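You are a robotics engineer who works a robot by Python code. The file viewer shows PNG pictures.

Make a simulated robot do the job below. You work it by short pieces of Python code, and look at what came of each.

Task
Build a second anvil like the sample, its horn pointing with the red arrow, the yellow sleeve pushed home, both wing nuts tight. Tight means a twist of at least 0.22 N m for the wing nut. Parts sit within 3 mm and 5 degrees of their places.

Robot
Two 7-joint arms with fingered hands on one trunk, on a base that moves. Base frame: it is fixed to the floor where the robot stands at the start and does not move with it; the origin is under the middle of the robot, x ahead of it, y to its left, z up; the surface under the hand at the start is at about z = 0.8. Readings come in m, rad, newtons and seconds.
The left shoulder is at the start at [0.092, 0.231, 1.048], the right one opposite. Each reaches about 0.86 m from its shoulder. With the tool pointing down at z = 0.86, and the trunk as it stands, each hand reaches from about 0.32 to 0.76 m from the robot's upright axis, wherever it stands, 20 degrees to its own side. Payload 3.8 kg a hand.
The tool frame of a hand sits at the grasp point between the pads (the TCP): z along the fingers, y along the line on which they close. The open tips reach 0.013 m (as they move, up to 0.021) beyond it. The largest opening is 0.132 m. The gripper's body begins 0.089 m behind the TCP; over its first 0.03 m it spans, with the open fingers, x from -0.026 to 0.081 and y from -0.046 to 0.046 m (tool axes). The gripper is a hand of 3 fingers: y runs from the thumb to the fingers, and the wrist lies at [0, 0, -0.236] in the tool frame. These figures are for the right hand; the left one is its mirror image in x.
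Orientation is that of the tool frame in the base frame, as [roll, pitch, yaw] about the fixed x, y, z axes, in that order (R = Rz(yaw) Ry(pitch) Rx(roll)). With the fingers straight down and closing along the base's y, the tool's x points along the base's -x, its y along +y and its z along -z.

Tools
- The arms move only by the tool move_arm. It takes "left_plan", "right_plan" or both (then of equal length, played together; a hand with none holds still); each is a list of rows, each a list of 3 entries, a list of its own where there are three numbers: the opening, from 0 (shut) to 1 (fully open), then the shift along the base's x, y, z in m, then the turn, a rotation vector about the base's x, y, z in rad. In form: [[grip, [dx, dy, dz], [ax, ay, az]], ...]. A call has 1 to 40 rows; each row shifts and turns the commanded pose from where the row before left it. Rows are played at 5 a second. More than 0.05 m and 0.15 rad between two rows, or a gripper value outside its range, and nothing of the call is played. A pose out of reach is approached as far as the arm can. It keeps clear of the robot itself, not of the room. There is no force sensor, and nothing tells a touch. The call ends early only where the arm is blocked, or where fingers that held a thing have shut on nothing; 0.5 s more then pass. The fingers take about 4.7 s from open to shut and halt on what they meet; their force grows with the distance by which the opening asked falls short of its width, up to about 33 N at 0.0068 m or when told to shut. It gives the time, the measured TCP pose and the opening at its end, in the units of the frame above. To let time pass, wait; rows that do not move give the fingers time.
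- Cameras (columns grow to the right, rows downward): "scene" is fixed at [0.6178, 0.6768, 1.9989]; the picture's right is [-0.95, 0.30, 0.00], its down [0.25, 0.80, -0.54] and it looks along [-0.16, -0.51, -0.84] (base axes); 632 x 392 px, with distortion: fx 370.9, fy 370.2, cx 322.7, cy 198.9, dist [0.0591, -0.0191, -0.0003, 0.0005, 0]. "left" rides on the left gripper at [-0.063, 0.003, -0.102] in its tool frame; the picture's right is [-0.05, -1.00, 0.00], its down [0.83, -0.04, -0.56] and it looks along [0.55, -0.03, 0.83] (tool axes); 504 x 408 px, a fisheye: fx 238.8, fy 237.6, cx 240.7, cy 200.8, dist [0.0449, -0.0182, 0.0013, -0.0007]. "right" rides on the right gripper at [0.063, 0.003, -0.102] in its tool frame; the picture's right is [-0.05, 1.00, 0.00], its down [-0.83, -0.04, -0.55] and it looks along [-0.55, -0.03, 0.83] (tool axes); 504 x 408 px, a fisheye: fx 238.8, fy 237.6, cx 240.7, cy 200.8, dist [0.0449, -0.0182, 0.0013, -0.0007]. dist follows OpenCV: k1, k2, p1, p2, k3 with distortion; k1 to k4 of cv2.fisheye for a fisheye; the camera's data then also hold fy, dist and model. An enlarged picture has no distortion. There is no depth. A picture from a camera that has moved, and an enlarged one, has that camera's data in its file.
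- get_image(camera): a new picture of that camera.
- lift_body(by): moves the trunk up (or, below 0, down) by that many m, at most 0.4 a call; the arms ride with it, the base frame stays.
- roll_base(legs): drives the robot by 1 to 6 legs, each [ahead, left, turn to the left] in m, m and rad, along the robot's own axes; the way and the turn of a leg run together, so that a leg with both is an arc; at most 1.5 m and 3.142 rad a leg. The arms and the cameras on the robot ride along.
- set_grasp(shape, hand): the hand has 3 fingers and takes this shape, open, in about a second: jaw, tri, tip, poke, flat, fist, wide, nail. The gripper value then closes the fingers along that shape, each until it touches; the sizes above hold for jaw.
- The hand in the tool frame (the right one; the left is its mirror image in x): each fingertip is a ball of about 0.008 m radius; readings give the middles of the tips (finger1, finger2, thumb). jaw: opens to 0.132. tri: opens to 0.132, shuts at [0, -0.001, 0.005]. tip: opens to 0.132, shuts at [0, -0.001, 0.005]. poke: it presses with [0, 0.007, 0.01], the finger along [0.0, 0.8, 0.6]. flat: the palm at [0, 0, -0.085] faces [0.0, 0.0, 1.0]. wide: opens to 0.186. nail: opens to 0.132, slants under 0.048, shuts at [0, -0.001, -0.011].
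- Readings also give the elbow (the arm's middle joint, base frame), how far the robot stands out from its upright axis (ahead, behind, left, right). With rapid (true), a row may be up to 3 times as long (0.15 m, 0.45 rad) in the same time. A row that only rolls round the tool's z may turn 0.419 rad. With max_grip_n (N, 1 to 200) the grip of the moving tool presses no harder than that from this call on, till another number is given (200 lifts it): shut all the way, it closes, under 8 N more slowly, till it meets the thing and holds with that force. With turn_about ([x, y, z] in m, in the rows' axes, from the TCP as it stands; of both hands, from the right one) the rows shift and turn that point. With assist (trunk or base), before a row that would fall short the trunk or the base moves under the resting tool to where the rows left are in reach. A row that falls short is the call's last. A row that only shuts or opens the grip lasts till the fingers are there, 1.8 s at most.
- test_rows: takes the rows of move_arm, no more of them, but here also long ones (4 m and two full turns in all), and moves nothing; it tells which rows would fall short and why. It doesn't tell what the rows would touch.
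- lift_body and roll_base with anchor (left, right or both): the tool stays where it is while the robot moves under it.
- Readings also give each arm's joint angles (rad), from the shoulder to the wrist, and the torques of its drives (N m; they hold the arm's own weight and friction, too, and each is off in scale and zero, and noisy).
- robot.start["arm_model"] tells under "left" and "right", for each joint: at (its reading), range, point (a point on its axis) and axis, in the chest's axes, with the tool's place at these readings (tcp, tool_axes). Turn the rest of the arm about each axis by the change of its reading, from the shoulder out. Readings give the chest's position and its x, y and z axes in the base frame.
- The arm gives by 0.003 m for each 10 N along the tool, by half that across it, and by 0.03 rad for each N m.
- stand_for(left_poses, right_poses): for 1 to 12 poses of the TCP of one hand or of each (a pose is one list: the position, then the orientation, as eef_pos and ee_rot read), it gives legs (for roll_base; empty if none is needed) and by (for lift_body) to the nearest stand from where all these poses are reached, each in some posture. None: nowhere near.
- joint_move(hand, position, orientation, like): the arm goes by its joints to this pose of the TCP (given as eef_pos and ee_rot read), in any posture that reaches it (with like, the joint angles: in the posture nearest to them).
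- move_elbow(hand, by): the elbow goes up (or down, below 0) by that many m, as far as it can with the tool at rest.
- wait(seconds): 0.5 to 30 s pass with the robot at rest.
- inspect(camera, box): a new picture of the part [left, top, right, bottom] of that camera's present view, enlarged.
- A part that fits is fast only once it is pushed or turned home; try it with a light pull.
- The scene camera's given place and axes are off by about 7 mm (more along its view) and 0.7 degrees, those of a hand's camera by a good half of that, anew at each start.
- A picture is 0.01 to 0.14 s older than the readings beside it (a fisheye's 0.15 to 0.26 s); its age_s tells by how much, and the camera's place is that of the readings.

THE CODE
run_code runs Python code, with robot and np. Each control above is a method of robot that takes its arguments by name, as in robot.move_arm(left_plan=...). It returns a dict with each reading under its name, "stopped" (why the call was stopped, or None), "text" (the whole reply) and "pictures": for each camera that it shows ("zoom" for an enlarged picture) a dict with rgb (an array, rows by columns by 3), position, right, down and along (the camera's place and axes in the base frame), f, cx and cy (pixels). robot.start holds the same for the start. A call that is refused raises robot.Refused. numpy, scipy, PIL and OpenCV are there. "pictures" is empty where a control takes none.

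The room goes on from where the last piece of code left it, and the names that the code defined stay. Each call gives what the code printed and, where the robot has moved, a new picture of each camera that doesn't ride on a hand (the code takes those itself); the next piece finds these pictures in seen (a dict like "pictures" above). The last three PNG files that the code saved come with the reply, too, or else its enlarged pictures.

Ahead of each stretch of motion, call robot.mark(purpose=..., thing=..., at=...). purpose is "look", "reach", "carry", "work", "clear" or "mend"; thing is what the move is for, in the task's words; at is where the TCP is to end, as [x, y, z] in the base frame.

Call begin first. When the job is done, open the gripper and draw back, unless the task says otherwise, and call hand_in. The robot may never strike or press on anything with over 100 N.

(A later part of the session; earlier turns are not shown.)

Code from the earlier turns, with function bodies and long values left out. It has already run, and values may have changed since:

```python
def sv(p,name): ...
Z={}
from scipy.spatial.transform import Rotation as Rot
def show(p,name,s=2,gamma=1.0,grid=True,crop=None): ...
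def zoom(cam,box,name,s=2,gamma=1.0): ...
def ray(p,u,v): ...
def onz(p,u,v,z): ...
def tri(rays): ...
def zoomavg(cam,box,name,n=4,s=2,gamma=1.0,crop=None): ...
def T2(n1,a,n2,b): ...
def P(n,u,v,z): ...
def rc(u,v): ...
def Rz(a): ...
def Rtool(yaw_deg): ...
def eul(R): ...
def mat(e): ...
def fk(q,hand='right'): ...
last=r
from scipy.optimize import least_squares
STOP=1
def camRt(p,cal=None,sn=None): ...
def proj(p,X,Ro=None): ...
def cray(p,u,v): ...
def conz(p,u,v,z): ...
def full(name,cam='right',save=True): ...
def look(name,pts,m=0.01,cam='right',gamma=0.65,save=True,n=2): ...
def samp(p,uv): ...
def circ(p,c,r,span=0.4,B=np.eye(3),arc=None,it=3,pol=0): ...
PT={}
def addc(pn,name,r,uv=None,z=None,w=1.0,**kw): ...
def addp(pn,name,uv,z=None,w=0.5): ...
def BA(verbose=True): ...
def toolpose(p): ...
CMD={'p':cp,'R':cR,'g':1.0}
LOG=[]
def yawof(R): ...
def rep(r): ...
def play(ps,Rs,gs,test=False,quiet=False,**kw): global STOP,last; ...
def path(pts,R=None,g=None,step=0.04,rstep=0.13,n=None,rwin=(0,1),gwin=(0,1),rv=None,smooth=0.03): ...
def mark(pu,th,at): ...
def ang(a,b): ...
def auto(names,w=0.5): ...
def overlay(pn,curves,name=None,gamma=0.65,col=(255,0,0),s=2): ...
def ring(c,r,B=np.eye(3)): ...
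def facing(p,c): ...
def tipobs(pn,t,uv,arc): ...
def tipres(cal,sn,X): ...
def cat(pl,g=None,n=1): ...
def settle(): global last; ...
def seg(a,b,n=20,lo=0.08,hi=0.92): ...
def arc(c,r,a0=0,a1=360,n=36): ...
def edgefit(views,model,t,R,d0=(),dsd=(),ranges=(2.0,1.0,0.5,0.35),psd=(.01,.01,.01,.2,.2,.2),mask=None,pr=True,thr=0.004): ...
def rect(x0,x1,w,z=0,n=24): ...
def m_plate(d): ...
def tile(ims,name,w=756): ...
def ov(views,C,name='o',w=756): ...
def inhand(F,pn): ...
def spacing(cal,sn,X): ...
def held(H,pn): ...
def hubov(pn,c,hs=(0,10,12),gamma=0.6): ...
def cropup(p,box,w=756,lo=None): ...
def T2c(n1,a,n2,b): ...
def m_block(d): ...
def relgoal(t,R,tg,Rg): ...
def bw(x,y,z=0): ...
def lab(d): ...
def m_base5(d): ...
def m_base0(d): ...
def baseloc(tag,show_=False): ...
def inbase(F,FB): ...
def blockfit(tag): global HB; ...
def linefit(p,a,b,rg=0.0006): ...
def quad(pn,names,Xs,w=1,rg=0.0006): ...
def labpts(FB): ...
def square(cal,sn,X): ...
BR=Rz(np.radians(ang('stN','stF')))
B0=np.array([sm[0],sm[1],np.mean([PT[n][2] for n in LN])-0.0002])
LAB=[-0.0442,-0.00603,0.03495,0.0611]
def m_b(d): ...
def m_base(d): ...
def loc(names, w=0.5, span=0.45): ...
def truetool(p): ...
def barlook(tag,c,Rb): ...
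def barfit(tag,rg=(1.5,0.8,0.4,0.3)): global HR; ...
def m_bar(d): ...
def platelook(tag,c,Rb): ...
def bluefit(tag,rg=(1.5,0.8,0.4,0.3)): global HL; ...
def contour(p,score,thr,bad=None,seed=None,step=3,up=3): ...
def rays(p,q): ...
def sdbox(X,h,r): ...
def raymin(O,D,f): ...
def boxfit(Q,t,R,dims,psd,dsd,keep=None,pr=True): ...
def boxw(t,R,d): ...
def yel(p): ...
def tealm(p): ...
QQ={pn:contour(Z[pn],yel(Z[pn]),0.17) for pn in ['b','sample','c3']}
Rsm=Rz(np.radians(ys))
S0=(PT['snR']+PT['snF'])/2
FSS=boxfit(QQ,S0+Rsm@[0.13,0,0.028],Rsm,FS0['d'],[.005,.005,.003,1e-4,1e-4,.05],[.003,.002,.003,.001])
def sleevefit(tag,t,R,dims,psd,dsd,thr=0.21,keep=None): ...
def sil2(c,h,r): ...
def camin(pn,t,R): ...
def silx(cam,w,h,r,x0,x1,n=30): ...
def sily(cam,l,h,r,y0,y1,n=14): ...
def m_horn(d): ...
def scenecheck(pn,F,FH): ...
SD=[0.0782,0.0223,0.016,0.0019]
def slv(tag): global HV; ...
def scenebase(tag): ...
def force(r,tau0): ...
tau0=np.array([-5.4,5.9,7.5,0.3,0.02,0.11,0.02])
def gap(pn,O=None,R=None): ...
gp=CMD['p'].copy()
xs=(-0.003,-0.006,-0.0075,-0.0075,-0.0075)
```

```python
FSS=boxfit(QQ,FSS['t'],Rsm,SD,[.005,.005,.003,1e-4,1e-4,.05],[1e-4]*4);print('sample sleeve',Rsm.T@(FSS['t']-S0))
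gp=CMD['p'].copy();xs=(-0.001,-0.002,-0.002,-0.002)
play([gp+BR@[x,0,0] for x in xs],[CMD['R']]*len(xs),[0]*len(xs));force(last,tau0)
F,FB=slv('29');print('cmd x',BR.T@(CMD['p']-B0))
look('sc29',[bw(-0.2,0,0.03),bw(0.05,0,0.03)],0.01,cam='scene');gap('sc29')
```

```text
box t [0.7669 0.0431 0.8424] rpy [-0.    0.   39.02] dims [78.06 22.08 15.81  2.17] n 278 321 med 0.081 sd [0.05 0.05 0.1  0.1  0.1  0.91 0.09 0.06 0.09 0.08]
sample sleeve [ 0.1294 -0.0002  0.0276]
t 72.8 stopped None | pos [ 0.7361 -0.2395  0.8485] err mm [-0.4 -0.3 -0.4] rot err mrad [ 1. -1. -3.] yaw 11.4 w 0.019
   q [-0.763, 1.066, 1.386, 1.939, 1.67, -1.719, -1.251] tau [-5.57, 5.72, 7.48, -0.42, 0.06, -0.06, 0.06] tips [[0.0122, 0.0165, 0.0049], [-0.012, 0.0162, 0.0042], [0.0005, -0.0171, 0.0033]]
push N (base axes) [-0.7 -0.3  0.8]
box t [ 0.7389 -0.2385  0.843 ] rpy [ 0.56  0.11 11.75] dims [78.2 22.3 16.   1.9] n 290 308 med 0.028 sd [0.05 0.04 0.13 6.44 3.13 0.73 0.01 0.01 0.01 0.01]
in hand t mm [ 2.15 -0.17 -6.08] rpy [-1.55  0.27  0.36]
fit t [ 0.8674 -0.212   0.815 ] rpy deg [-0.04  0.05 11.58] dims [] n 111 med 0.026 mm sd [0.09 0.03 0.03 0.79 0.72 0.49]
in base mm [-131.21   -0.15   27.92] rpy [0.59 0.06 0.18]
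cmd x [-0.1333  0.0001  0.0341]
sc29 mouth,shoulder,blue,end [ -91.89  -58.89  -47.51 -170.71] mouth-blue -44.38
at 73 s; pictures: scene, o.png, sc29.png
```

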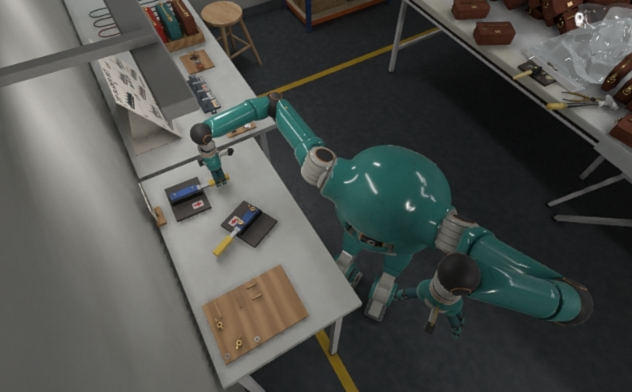

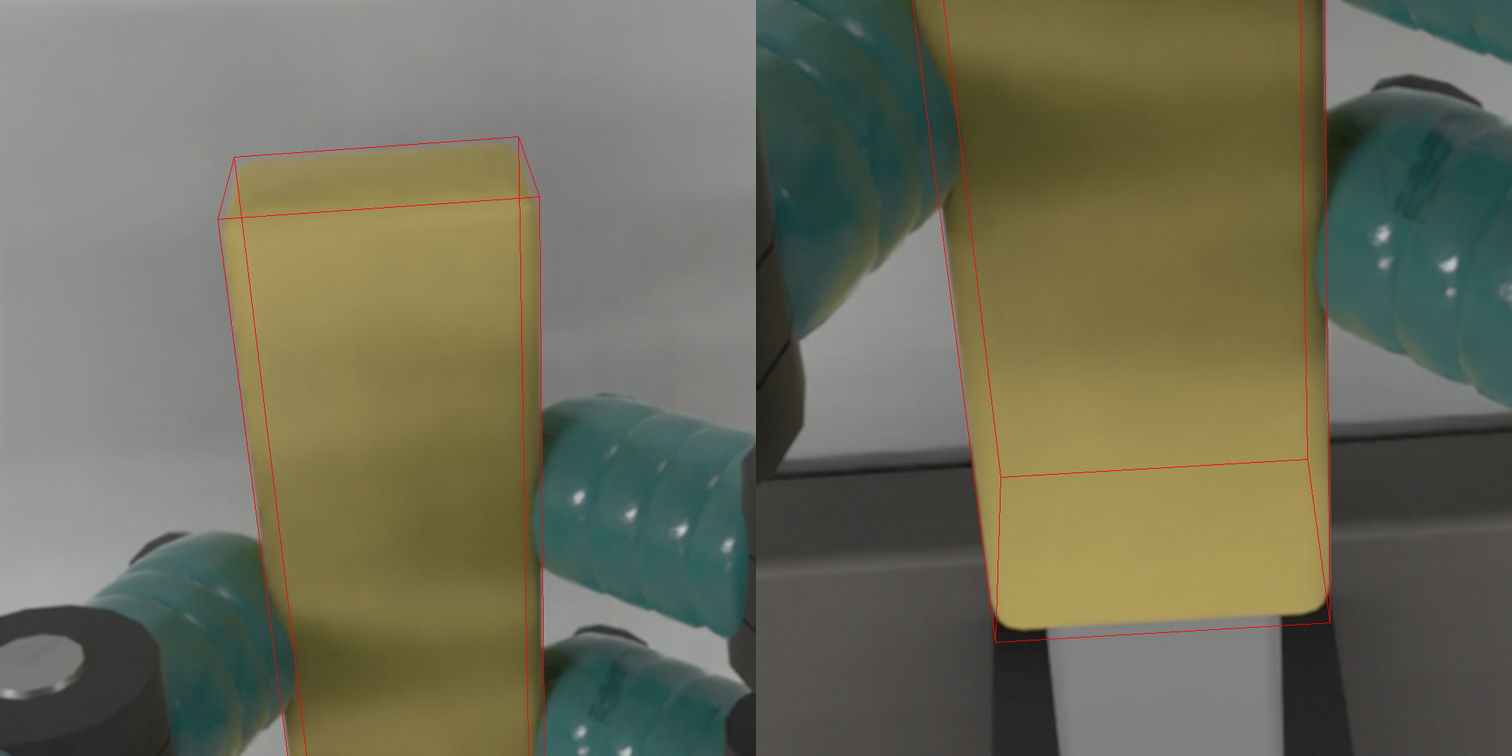

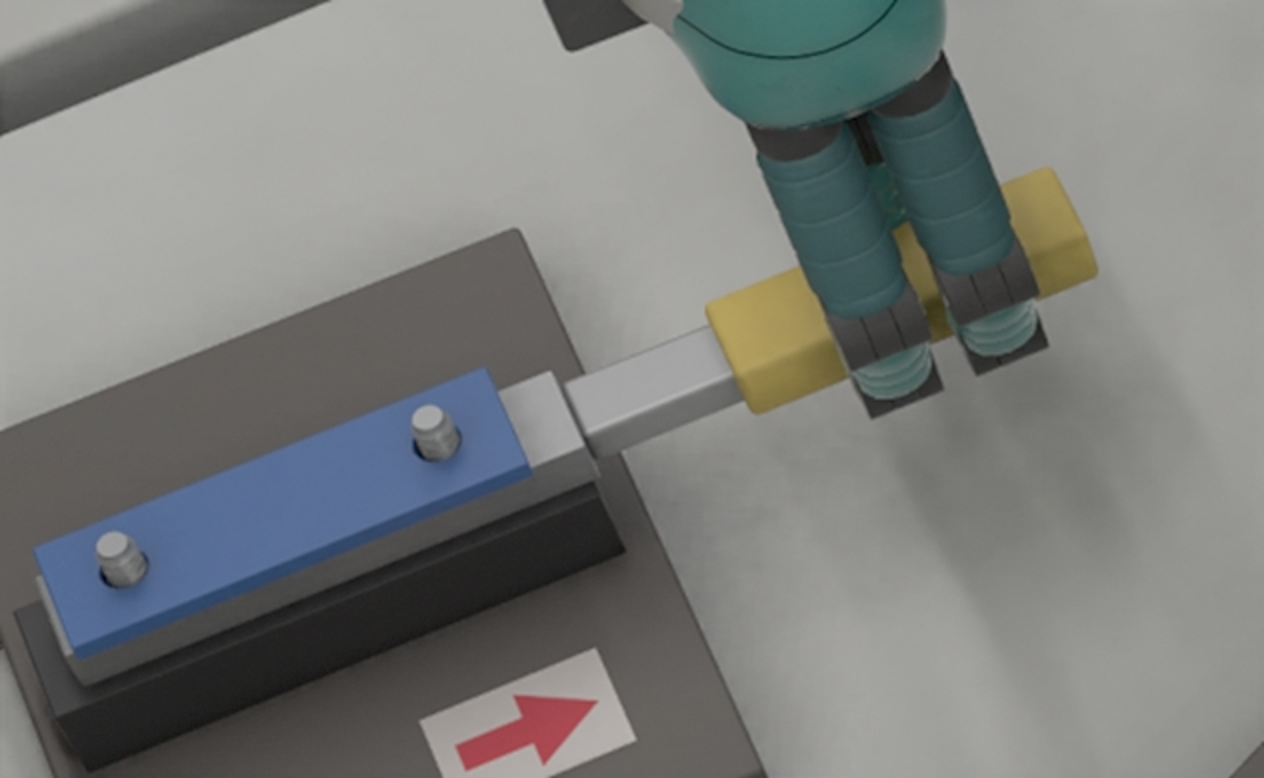

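```python
gp=CMD['p'].copy();xs=(0.003,0.006,0.009,0.012,0.014,0.016,0.016,0.016)
play([gp+BR@[x,0.0003,0] for x in xs],[CMD['R']]*len(xs),[0]*len(xs));force(last,tau0)
F,FB=slv('30');print('cmd x',BR.T@(CMD['p']-B0));scenebase('30')
look('sc30',[bw(-0.2,0,0.03),bw(0.05,0,0.03)],0.01,cam='scene');gap('sc30')
```

```text
t 74.5 stopped None | pos [ 0.7465 -0.2384  0.8492] err mm [-5.6 -2.7  0.3] rot err mrad [-1. 14. -6.] yaw 11.2 w 0.0191
   q [-0.754, 1.107, 1.368, 1.892, 1.674, -1.726, -1.257] tau [-1.73, 10.0, 10.98, -1.0, -1.32, 4.09, 0.02] tips [[0.0122, 0.0165, 0.0049], [-0.012, 0.0162, 0.0042], [0.0004, -0.0157, 0.0027]]
push N (base axes) [17.8 -0.3  0.6]
box t [ 0.7461 -0.2374  0.842 ] rpy [ 0.34  0.47 11.74] dims [78.2 22.3 16.   1.9] n 288 303 med 0.026 sd [0.05 0.04 0.13 6.46 3.19 0.75 0.01 0.01 0.01 0.01]
in hand t mm [ 1.25 -0.   -6.06] rpy [-1.76 -0.36  0.44]
fit t [ 0.8713 -0.2108  0.8141] rpy deg [-0.04  0.07 11.67] dims [] n 103 med 0.018 mm sd [0.08 0.03 0.03 0.78 0.78 0.54]
in base mm [-127.99   -0.74   27.68] rpy [0.38 0.4  0.07]
cmd x [-0.1173  0.0004  0.0341]
scene: base moved mm [-0.61  0.27 -0.  ] yaw -0.10
sc30 mouth,shoulder,blue,end [ -92.13  -61.09  -47.64 -165.68] mouth-blue -44.49
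at 75 s; pictures: scene, o.png, sc30.png
```

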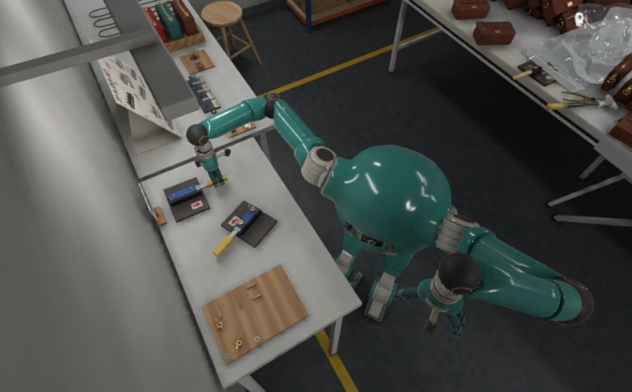

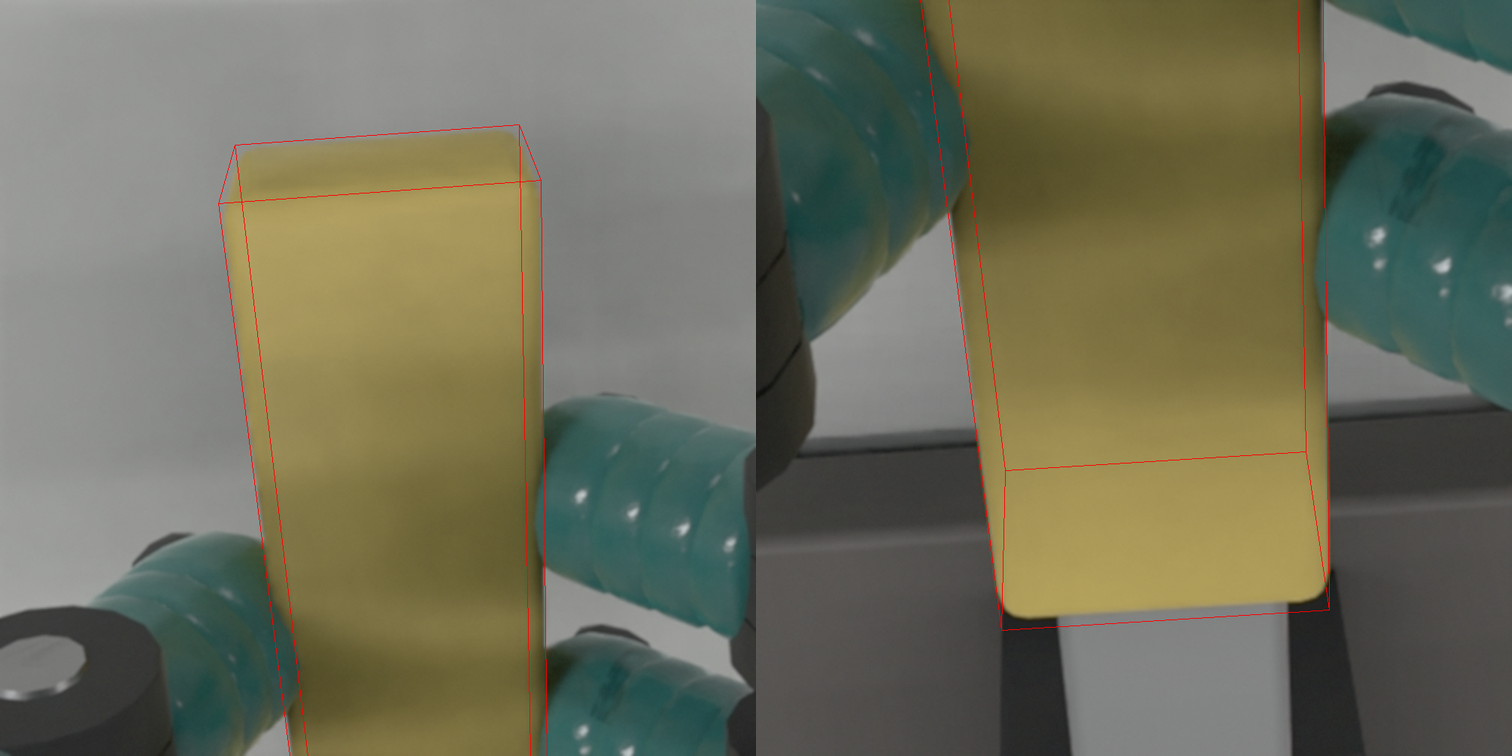

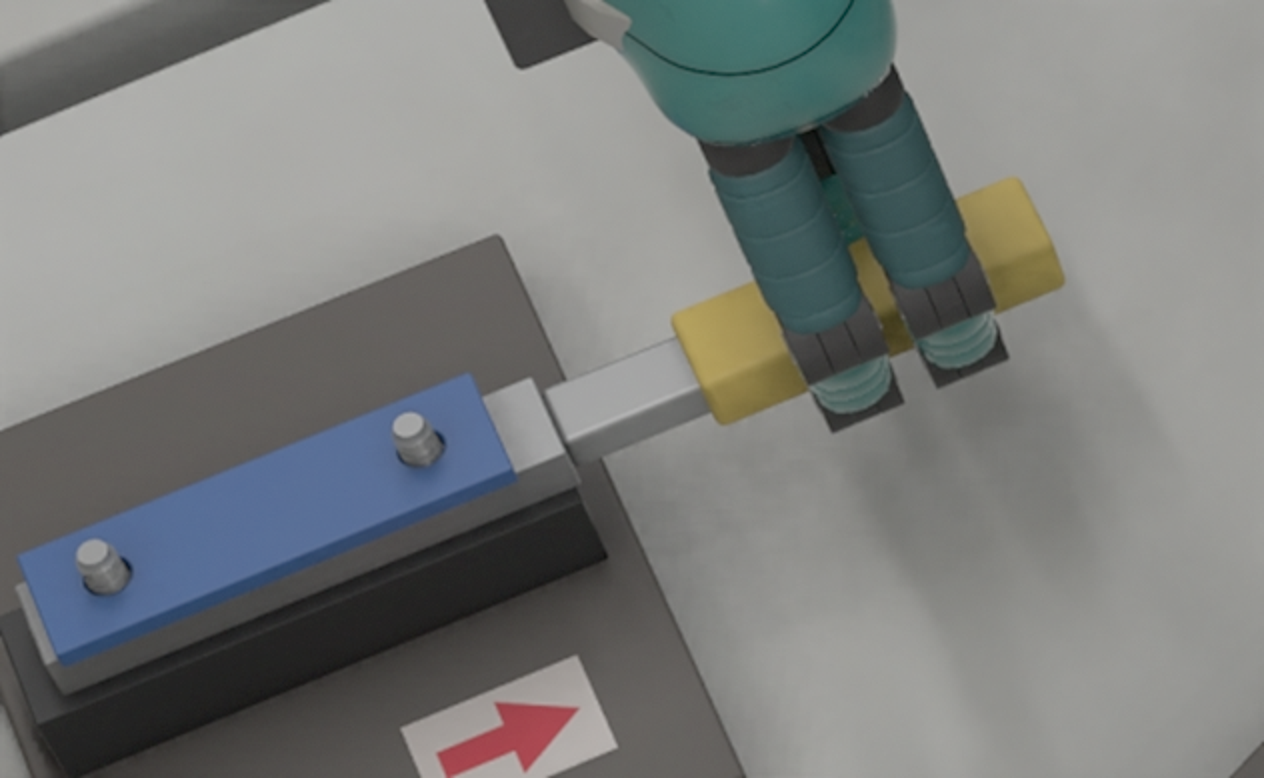

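```python
SOFF=np.array([0.00010,0.00038,0]);B00=B0.copy();BR0=BR.copy()
def rebase(tag,guess=(0,0,0)):
    global B0,BR
    look('sb'+tag,[bw(-0.025,0.048)],0.03,cam='scene',save=False)
    G=edgefit(['sb'+tag],lambda d:lab(LAB),B0+BR@np.array(guess),BR,psd=(.005,.005,1e-5,1e-5,1e-5,.05),ranges=(3,1.5,1),pr=False)
    BR=Rz(eul(G['R'])[2]+np.radians(0.03));B0=G['t']-BR@SOFF;B0[2]=B00[2];print('base now',np.round(BR0.T@(B0-B00)*1e3,2),np.degrees(eul(BR0.T@BR))[2])
rebase('30',(0.004,0,0));gap('sc30')
gp=CMD['p'].copy();x0=(BR.T@(gp-B0))[0];print(x0)
xs=np.r_[np.linspace(x0,-0.1328,5)[1:],-0.1328,-0.1328]-x0
play([gp+BR@[x,-0.0002,0] for x in xs],[CMD['R']]*len(xs),[0]*len(xs));force(last,tau0)
F,FB=slv('31');print('cmd x',BR.T@(CMD['p']-B0))
look('sc31',[bw(-0.2,0,0.03),bw(0.05,0,0.03)],0.01,cam='scene');gap('sc31')
```

```text
base now [ 4.05 -0.09  0.  ] 0.06930586929788328
sc30 mouth,shoulder,blue,end [ -88.81  -58.79  -48.28 -167.58] mouth-blue -40.53
-0.12131394318867167
t 75.8 stopped None | pos [ 0.7403 -0.2384  0.8483] err mm [-0.6 -0.2 -0.6] rot err mrad [ 0.  1. -3.] yaw 11.4 w 0.0191
   q [-0.757, 1.08, 1.382, 1.923, 1.67, -1.721, -1.25] tau [-5.71, 5.74, 7.94, 0.14, 0.12, -0.04, -0.06] tips [[0.0122, 0.0165, 0.0049], [-0.012, 0.0162, 0.0042], [0.0004, -0.0157, 0.0027]]
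push N (base axes) [-0.8  0.1  1.8]
box t [ 0.7429 -0.2362  0.843 ] rpy [ 0.13  0.45 11.52] dims [78.2 22.3 16.   1.9] n 285 302 med 0.030 sd [0.05 0.04 0.13 6.36 3.14 0.73 0.01 0.01 0.01 0.01]
in hand t mm [ 2.11  0.12 -6.04] rpy [-2.    0.29  0.19]
fit t [ 0.8716 -0.2104  0.8142] rpy deg [-0.05  0.21 11.62] dims [] n 109 med 0.018 mm sd [0.08 0.03 0.03 0.76 0.72 0.51]
in base mm [-131.31    0.65   28.37] rpy [ 0.19  0.25 -0.1 ]
cmd x [-0.1328  0.0004  0.0341]
sc31 mouth,shoulder,blue,end [ -92.2   -59.21  -48.62 -168.12] mouth-blue -43.58
at 76 s; pictures: scene, o.png, sc31.png
```

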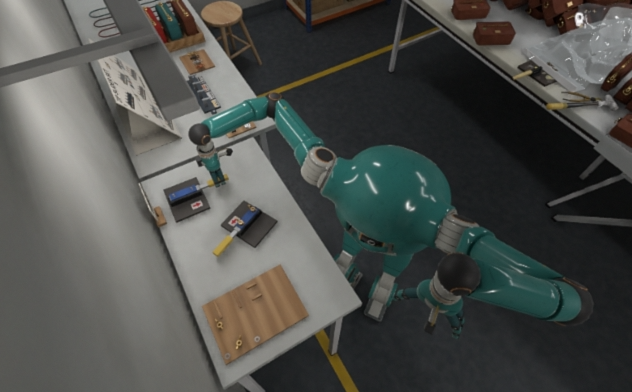

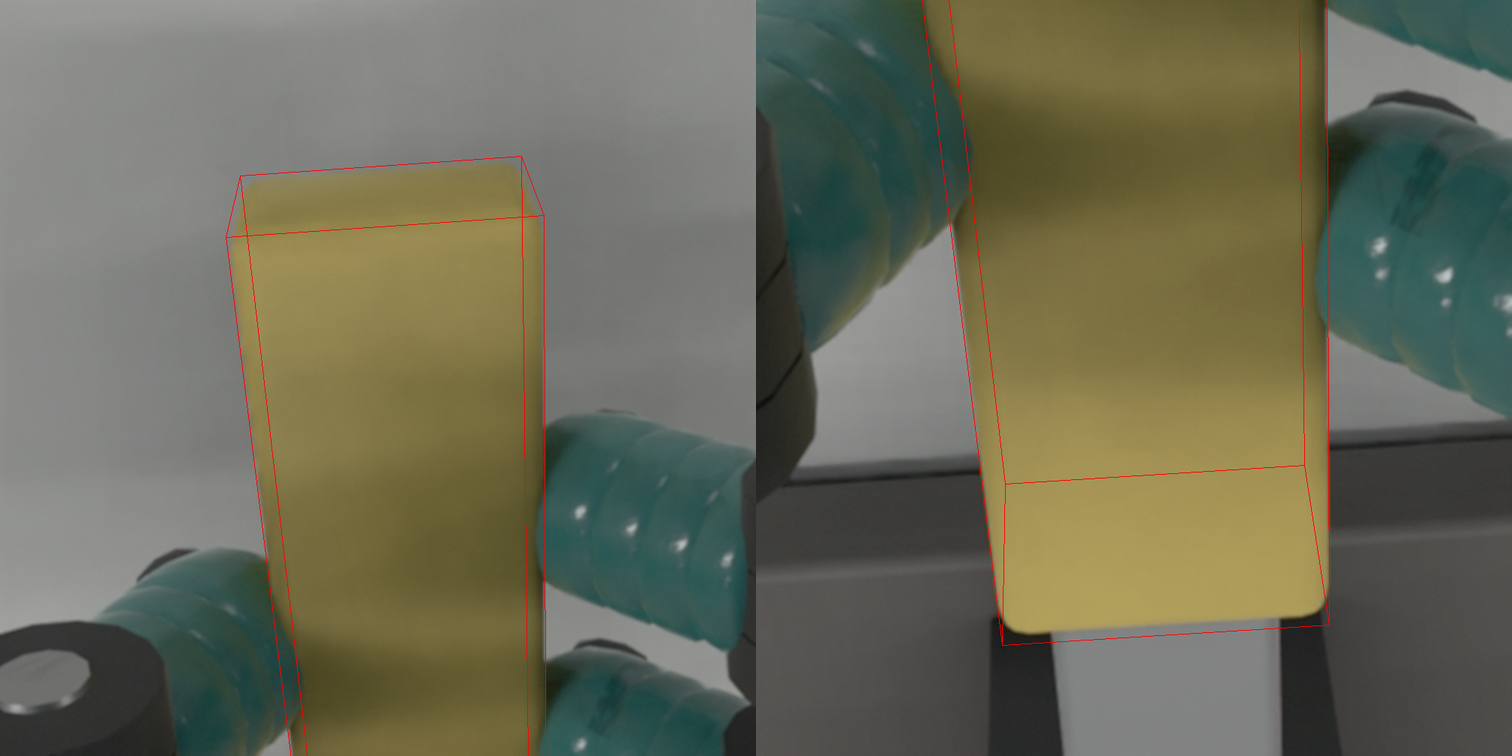

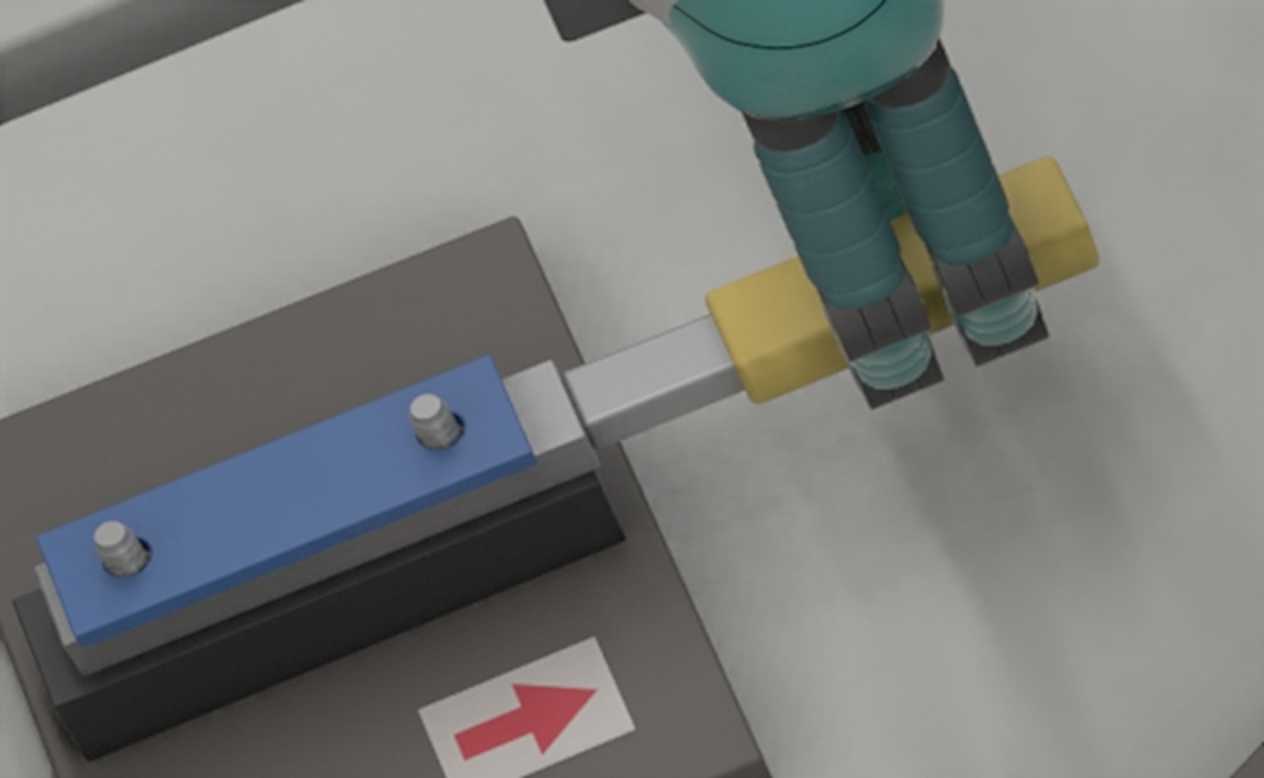

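```python
ps=[bw(x,0.0001,0.0341) for x in (-0.1305,-0.1285,-0.1272,-0.1272,-0.1288)]
play(ps,[CMD['R']]*len(ps),[0]*len(ps));force(last,tau0)
p0=CMD['p'].copy()
mark('clear','yellow sleeve',[p0[0],p0[1],0.9])
play([p0],[CMD['R']],[0.31],quiet=True)
look('sc32',[bw(-0.2,0,0.03),bw(0.05,0,0.03)],0.01,cam='scene');gap('sc32')
w1=PT['w1'].copy();hv=np.array([w1[0],w1[1],0.87])
pl=path([[p0[0],p0[1],0.89],[0.745,-0.12,0.915],[0.73,0.25,0.91],hv],Rtool(12),step=0.044,rwin=(0.2,0.85),smooth=0.025)
play(*pl,test=True)
```

```text
t 77.1 stopped None | pos [ 0.7429 -0.2384  0.8494] err mm [-2.  -0.6  0.5] rot err mrad [-0.  3. -2.] yaw 11.4 w 0.0191
   q [-0.754, 1.091, 1.377, 1.909, 1.669, -1.721, -1.253] tau [-5.05, 6.2, 8.83, 0.51, -0.13, 0.78, 0.1] tips [[0.0122, 0.0165, 0.0049], [-0.012, 0.0162, 0.0042], [0.0004, -0.0157, 0.0027]]
push N (base axes) [2.8 0.2 1.8]
sc32 mouth,shoulder,blue,end [ -89.02  -58.92  -48.35 -167.71] mouth-blue -40.67
17 rows right hand would fall short: row 15, 16, 17 (row 15: joint 2 at its end (1 is at the shoulder); short by 0.035 m and 0.0 rad; another posture of the arm reaches the last pose; with assist the robot looks for a place from which the rows are in reach)
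right fingertips at the last pose, as now bent (base frame): [[0.701, 0.392, 0.865], [0.724, 0.397, 0.865], [0.724, 0.339, 0.866]]
at 78 s; pictures: scene, sc32.png
```

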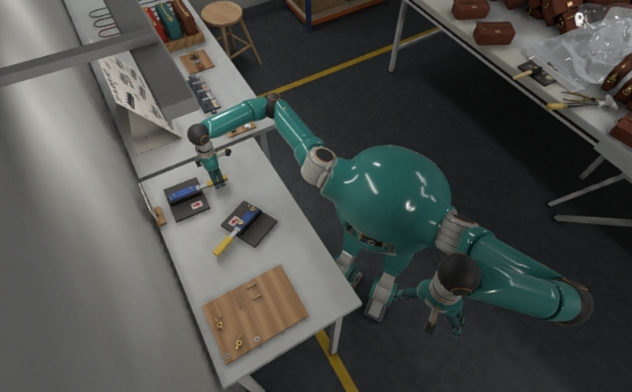

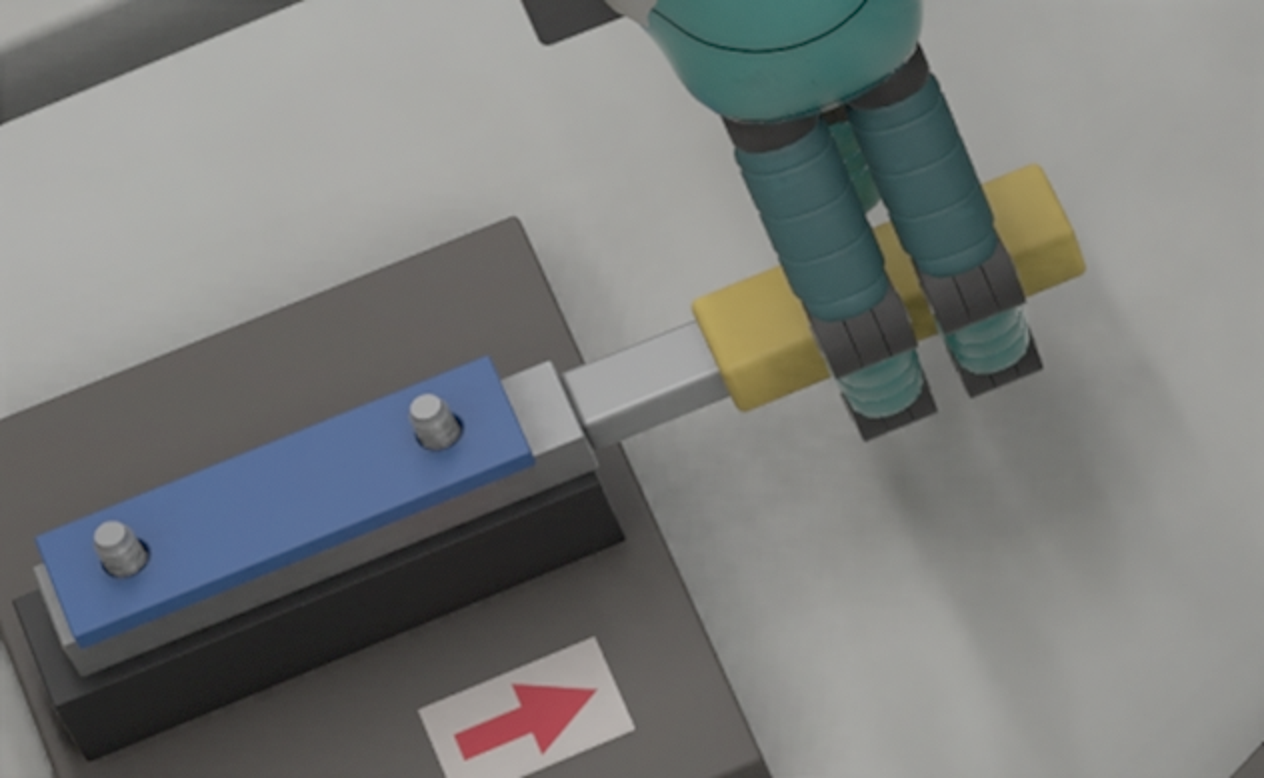

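```python
print(last['right_joint angles'],last['chest position'],last['right_elbow'])
Rc=np.array(last['chest axes']).T;pc=np.array(last['chest position'])
def fkw(q):
    t,R,pts,axs=fk(q);return Rc@t+pc,Rc@R,(Rc@pts.T).T+pc
def ik(p,R,q0,wq=0.02):
    q0=np.array(q0,float)
    def r_(q):
        t,Rq,_=fkw(q);return np.r_[(t-p)*10,Rot.from_matrix(Rq@R.T).as_rotvec()*2,(q-q0)*wq]
    s=least_squares(r_,q0);return s.x,np.linalg.norm(s.fun[:3])/10
for pts in ([[p0[0],p0[1],0.89],[0.72,-0.12,0.92],[0.66,0.1,0.92],[0.70,0.3,0.91],hv],[[p0[0],p0[1],0.89],[0.78,-0.12,0.92],[0.80,0.1,0.92],[0.75,0.3,0.91],hv],[[p0[0],p0[1],0.89],[0.745,-0.12,0.95],[0.73,0.25,0.95],hv]):
    play(*path(pts,Rtool(12),step=0.044,smooth=0.025),test=True)
qb,e=ik(np.array([w1[0],w1[1]-0.03,0.93]),Rtool(12),[2.24,1.15,-1.5,1.6,1.8,-1.5,-0.1]);print(qb,e)
q=np.array(last['right_joint angles'])
for y in (-0.238,-0.15,-0.05,0.0,0.05,0.1,0.15):
    pa=np.array([0.74,y,0.93]);qa,e=ik(pa,Rtool(12),np.r_[-0.85,q[1],1.5,q[3:]]);q=qa
    T=np.array([fkw(qa+(qb-qa)*s)[0] for s in np.linspace(0,1,9)]);E=np.array([fkw(qa+(qb-qa)*s)[2][3] for s in np.linspace(0,1,9)])
    print(y,np.round(qa,2),'tool x',np.round(T[:,0],2),'z',np.round(T[:,2],2),'elbow z',np.round(E[:,2].min(),2),np.round(E[:,2].max(),2))
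```

```text
[-0.754, 1.093, 1.379, 1.909, 1.67, -1.721, -1.253] [0.2229, 0.1195, 1.0286] [0.4756, -0.3645, 1.0332]
18 rows right hand would fall short: row 16, 17, 18 (row 16: joint 2 at its end (1 is at the shoulder); short by 0.041 m and 0.0 rad; another posture of the arm reaches the last pose; with assist the robot looks for a place from which the rows are in reach)
right fingertips at the last pose, as now bent (base frame): [[0.701, 0.393, 0.865], [0.724, 0.398, 0.865], [0.724, 0.339, 0.866]]
18 rows right hand would fall short: row 15, 16, 17, 18 (row 15: joint 2 at its end (1 is at the shoulder); short by 0.009 m and 0.0 rad; another posture of the arm reaches the last pose; with assist the robot looks for a place from which the rows are in reach)
right fingertips at the last pose, as now bent (base frame): [[0.701, 0.392, 0.865], [0.724, 0.397, 0.865], [0.724, 0.339, 0.866]]
18 rows right hand would fall short: row 15, 16, 17, 18 (row 15: joint 2 at its end (1 is at the shoulder); short by 0.005 m and 0.0 rad; another posture of the arm reaches the last pose; with assist the robot looks for a place from which the rows are in reach)
right fingertips at the last pose, as now bent (base frame): [[0.701, 0.393, 0.865], [0.724, 0.398, 0.865], [0.724, 0.339, 0.866]]
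[ 2.3115  1.1483 -1.4779  1.5519  1.8831 -1.6301 -0.1166] 2.3910166317277584e-06
-0.238 [-0.89  1.15  1.64  1.87  1.78 -1.85 -1.24] tool x [0.74 0.75 0.75 0.74 0.72 0.7  0.68 0.69 0.72] z [0.93 0.84 0.78 0.76 0.77 0.79 0.83 0.87 0.93] elbow z 0.88 1.14
-0.15 [-0.83  1.3   1.64  2.    1.84 -1.84 -0.95] tool x [0.74 0.75 0.75 0.74 0.72 0.7  0.68 0.69 0.72] z [0.93 0.87 0.82 0.8  0.8  0.81 0.84 0.88 0.93] elbow z 0.9 1.14
-0.05 [-0.79  1.54  1.61  2.05  1.88 -1.78 -0.65] tool x [0.74 0.75 0.75 0.75 0.73 0.71 0.7  0.7  0.72] z [0.93 0.89 0.86 0.83 0.82 0.83 0.85 0.88 0.93] elbow z 0.94 1.14
0.0 [-0.78  1.68  1.6   2.04  1.9  -1.74 -0.53] tool x [0.74 0.75 0.76 0.76 0.75 0.73 0.71 0.7  0.72] z [0.93 0.91 0.88 0.85 0.84 0.84 0.85 0.88 0.93] elbow z 0.96 1.14
0.05 [-0.77  1.82  1.59  2.    1.91 -1.71 -0.43] tool x [0.74 0.76 0.77 0.78 0.77 0.75 0.72 0.71 0.72] z [0.93 0.92 0.9  0.87 0.85 0.85 0.86 0.88 0.93] elbow z 0.98 1.14
0.1 [-0.77  1.97  1.58  1.93  1.91 -1.67 -0.35] tool x [0.74 0.77 0.79 0.79 0.79 0.77 0.74 0.72 0.72] z [0.93 0.93 0.92 0.89 0.87 0.86 0.86 0.89 0.93] elbow z 1.0 1.14
0.15 [-0.77  2.13  1.57  1.84  1.92 -1.65 -0.3 ] tool x [0.74 0.78 0.81 0.82 0.81 0.79 0.76 0.73 0.72] z [0.93 0.95 0.94 0.91 0.88 0.87 0.87 0.89 0.93] elbow z 1.01 1.14
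at 78 s; pictures: scene
```

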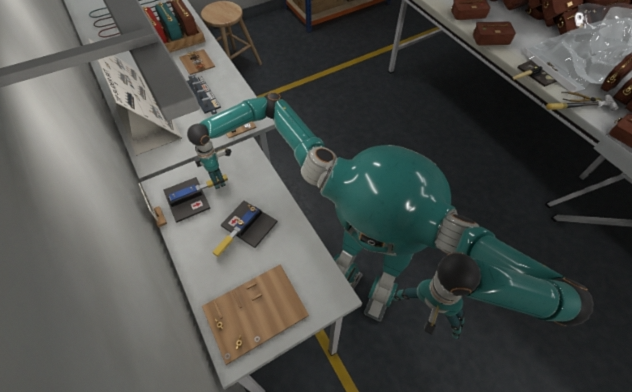

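```python
mark('reach','first washer',[w1[0],w1[1],0.812])
play(*path([[p0[0],p0[1],0.89],[0.742,-0.13,0.925],[0.735,0.07,0.93]],Rtool(12),step=0.044,rwin=(0.3,1),smooth=0.025))
qa=np.array(last['right_joint angles']);pb=np.array([0.732,0.13,0.93])
qb,e=ik(pb,Rtool(12),np.r_[qa[0]+np.pi,3.742-qa[1],qa[2]-np.pi,qa[3:]]);print(qb,e)
T=np.array([fkw(qa+(qb-qa)*s)[0] for s in np.linspace(0,1,9)]);print(T)
assert T[:,2].min()>0.895
r=robot.joint_move(hand='right',position=[float(v) for v in pb],orientation=[float(v) for v in eul(Rtool(12))],like=[float(v) for v in qb])
CMD.update(p=pb,R=Rtool(12));last=r;STOP+=1;rep(r)
r=robot.set_grasp(shape='nail',hand='right');CMD['g']=1.0;last=r;STOP+=1;rep(r)
```

```text
t 80.7 stopped None | pos [0.7335 0.0693 0.9303] err mm [-1.5 -0.7  0.3] rot err mrad [ 3.  5. -5.] yaw 11.7 w 0.0411
   q [-0.747, 1.878, 1.569, 1.997, 1.922, -1.693, -0.374] tau [5.51, 2.45, 6.68, -1.73, -0.12, 0.15, -0.01] tips [[0.0122, 0.0278, 0.0051], [-0.012, 0.0284, 0.0052], [0.0004, -0.0285, 0.0043]]
[ 2.3892  1.7977 -1.5765  2.0585  1.925  -1.6433 -0.2611] 2.611640881542064e-06
[[0.7336 0.0701 0.9304]
 [0.7363 0.0705 0.9224]
 [0.7389 0.075  0.9148]
 [0.7407 0.0837 0.9089]
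 [0.7412 0.0954 0.9059]
 [0.7401 0.1082 0.9066]
 [0.7378 0.1197 0.9113]
 [0.7349 0.1275 0.9194]
 [0.732  0.13   0.93  ]]
t 87.0 stopped None | pos [0.7317 0.1295 0.9293] err mm [-0.3 -0.5 -0.7] rot err mrad [-3.  5. -5.] yaw 11.7 w 0.0411
   q [2.238, 1.794, -1.405, 2.053, 1.929, -1.669, -0.253] tau [7.66, 1.26, 7.04, -1.96, -0.02, 0.12, -0.04] tips [[0.0122, 0.0278, 0.0051], [-0.012, 0.0284, 0.0052], [0.0004, -0.0285, 0.0043]]
t 87.9 stopped None | pos [0.7317 0.1296 0.9292] err mm [-0.3 -0.4 -0.8] rot err mrad [-3.  5. -5.] yaw 11.7 w 0.1309
   q [2.238, 1.794, -1.405, 2.051, 1.929, -1.667, -0.253] tau [7.96, 1.42, 6.94, -1.51, -0.1, 0.13, -0.01] tips [[0.0119, 0.0723, 0.0056], [-0.0114, 0.0723, 0.0063], [0.0001, -0.0728, 0.0052]]
at 88 s; pictures: scene
```

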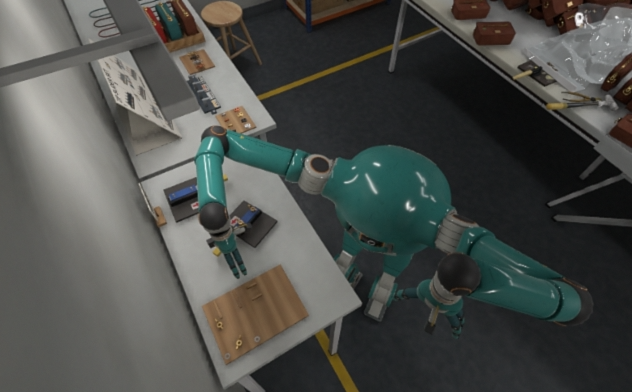

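```python
pl=path([[0.722,0.32,0.895],[w1[0],w1[1],0.835]],Rtool(12),0.2,n=15,gwin=(0,0.05))
play(*cat(pl,n=3))
loc(['w1','n2']);full('r33');tp,tR=truetool(Z['r33']);tips=[tp+tR@np.array(t) for t in last['right_fingertips']]
look('nl33',tips,0.012,save=False);overlay('nl33',[ring(t,0.008,facing(Z['nl33'],t)) for t in tips])
look('sc33',[tp+[0,0,0.03],tp-[0,0,0.02]],0.03,cam='scene')
```

```text
t 91.7 stopped None | pos [0.7193 0.3674 0.8347] err mm [ 0.  -0.7 -0.3] rot err mrad [-3.  5. -5.] yaw 11.7 w 0.025
   q [2.182, 1.045, -1.55, 1.51, 1.798, -1.454, -0.105] tau [16.32, 4.63, 7.4, -0.79, 0.0, 0.1, 0.03] tips [[0.0117, 0.021, -0.0104], [-0.0119, 0.0199, -0.0092], [-0.001, -0.022, -0.0109]]
skip n2 0.3089937971853338
seen tool [0.7202 0.368  0.8354] minus cmd mm [ 0.98 -0.02  0.44] rot mrad [-1.6  3.3 -2.1]
seen tool [0.7202 0.368  0.8354] minus cmd mm [ 0.98 -0.02  0.44] rot mrad [-1.6  3.3 -2.1]
at 92 s; pictures: scene, r33.png, nl33.png, sc33.png
```

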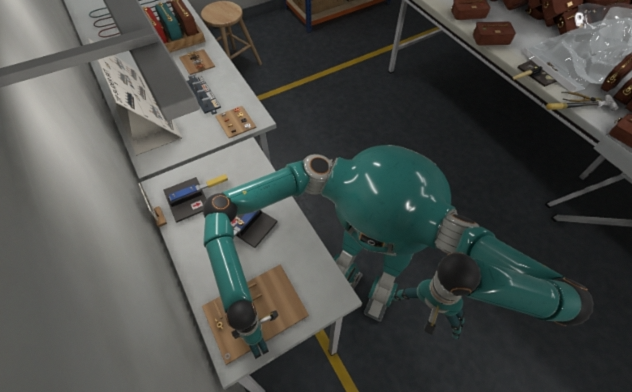

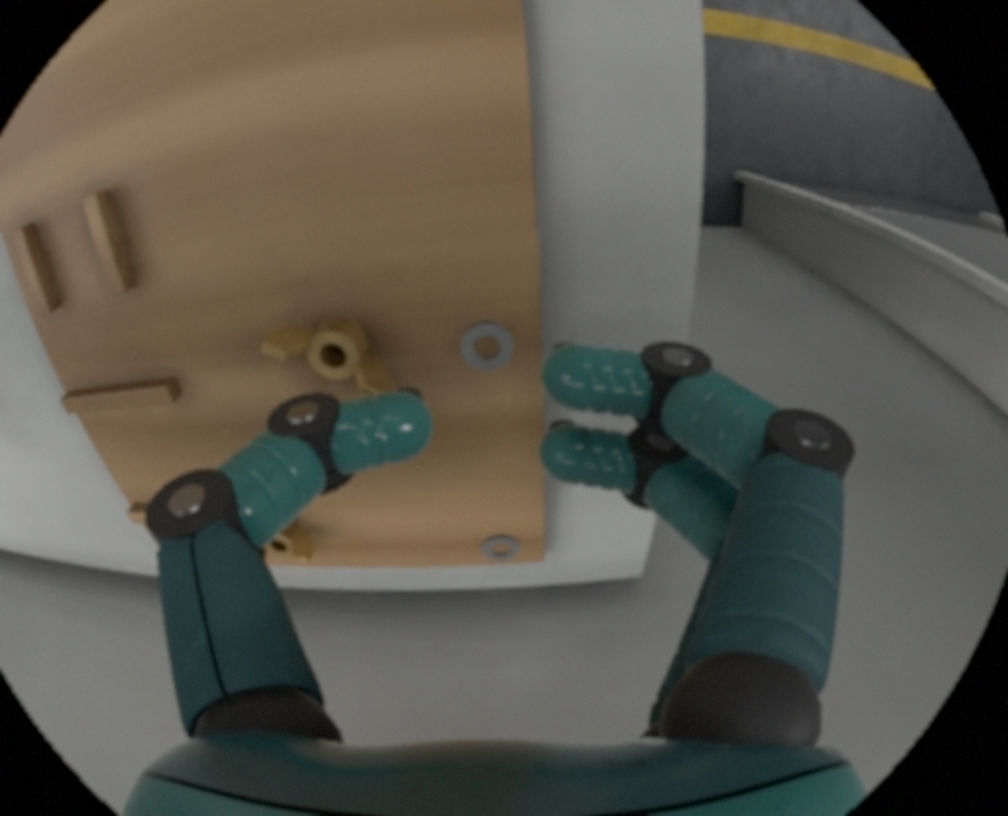

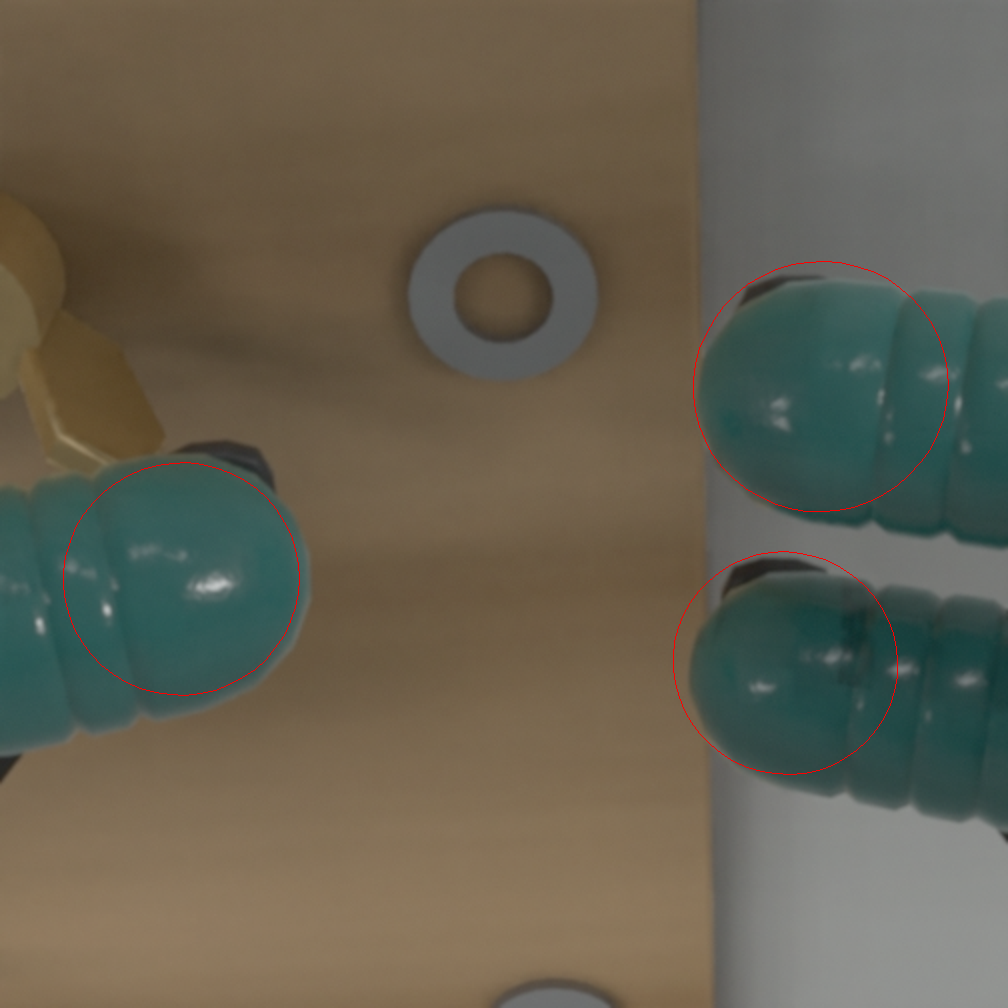

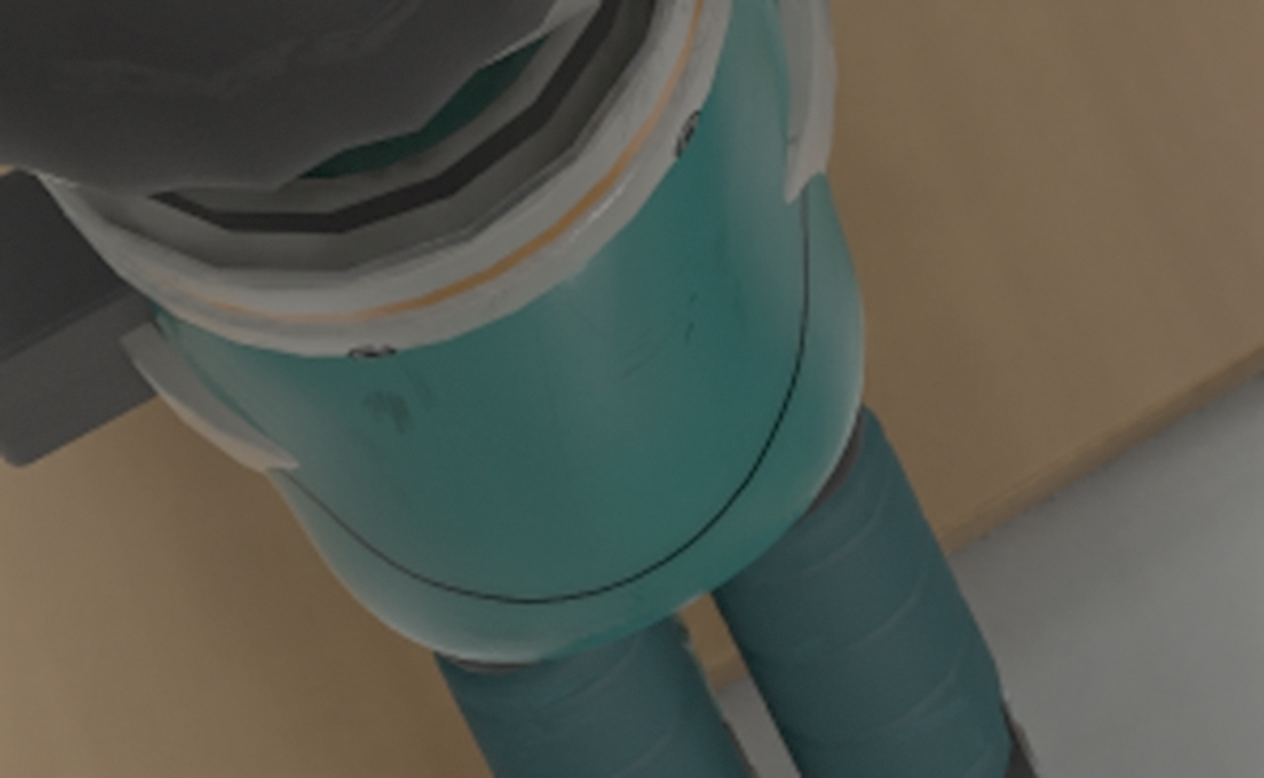

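```python
look('tr33',[[0.66,0.3,0.81],[0.84,0.41,0.81],[0.84,0.27,0.81]],0.01,cam='scene')
full('r33b');print(toolpose(Z['r33b']))
overlay('r33b',[ring(PT[n],0.008) for n in ['n1','n2','w1','w2']])
zoom('right',[125,145,210,210],'nm33',gamma=0.65)
for l in LOG[-3:]: print(l[0],l[1]['p'],l[2]['clock'])
```

```text
(array([0.7214, 0.3693, 0.8361]), array([[-0.9786, -0.206 , -0.003 ],
       [-0.206 ,  0.9786, -0.0013],
       [ 0.0032, -0.0007, -1.    ]]))
37 [ 0.7449 -0.2378  0.8489] 78.3
38 [0.735 0.07  0.93 ] 80.7
41 [0.7193 0.3681 0.835 ] 91.7
at 92 s; pictures: tr33.png, r33b.png, nm33.png
```

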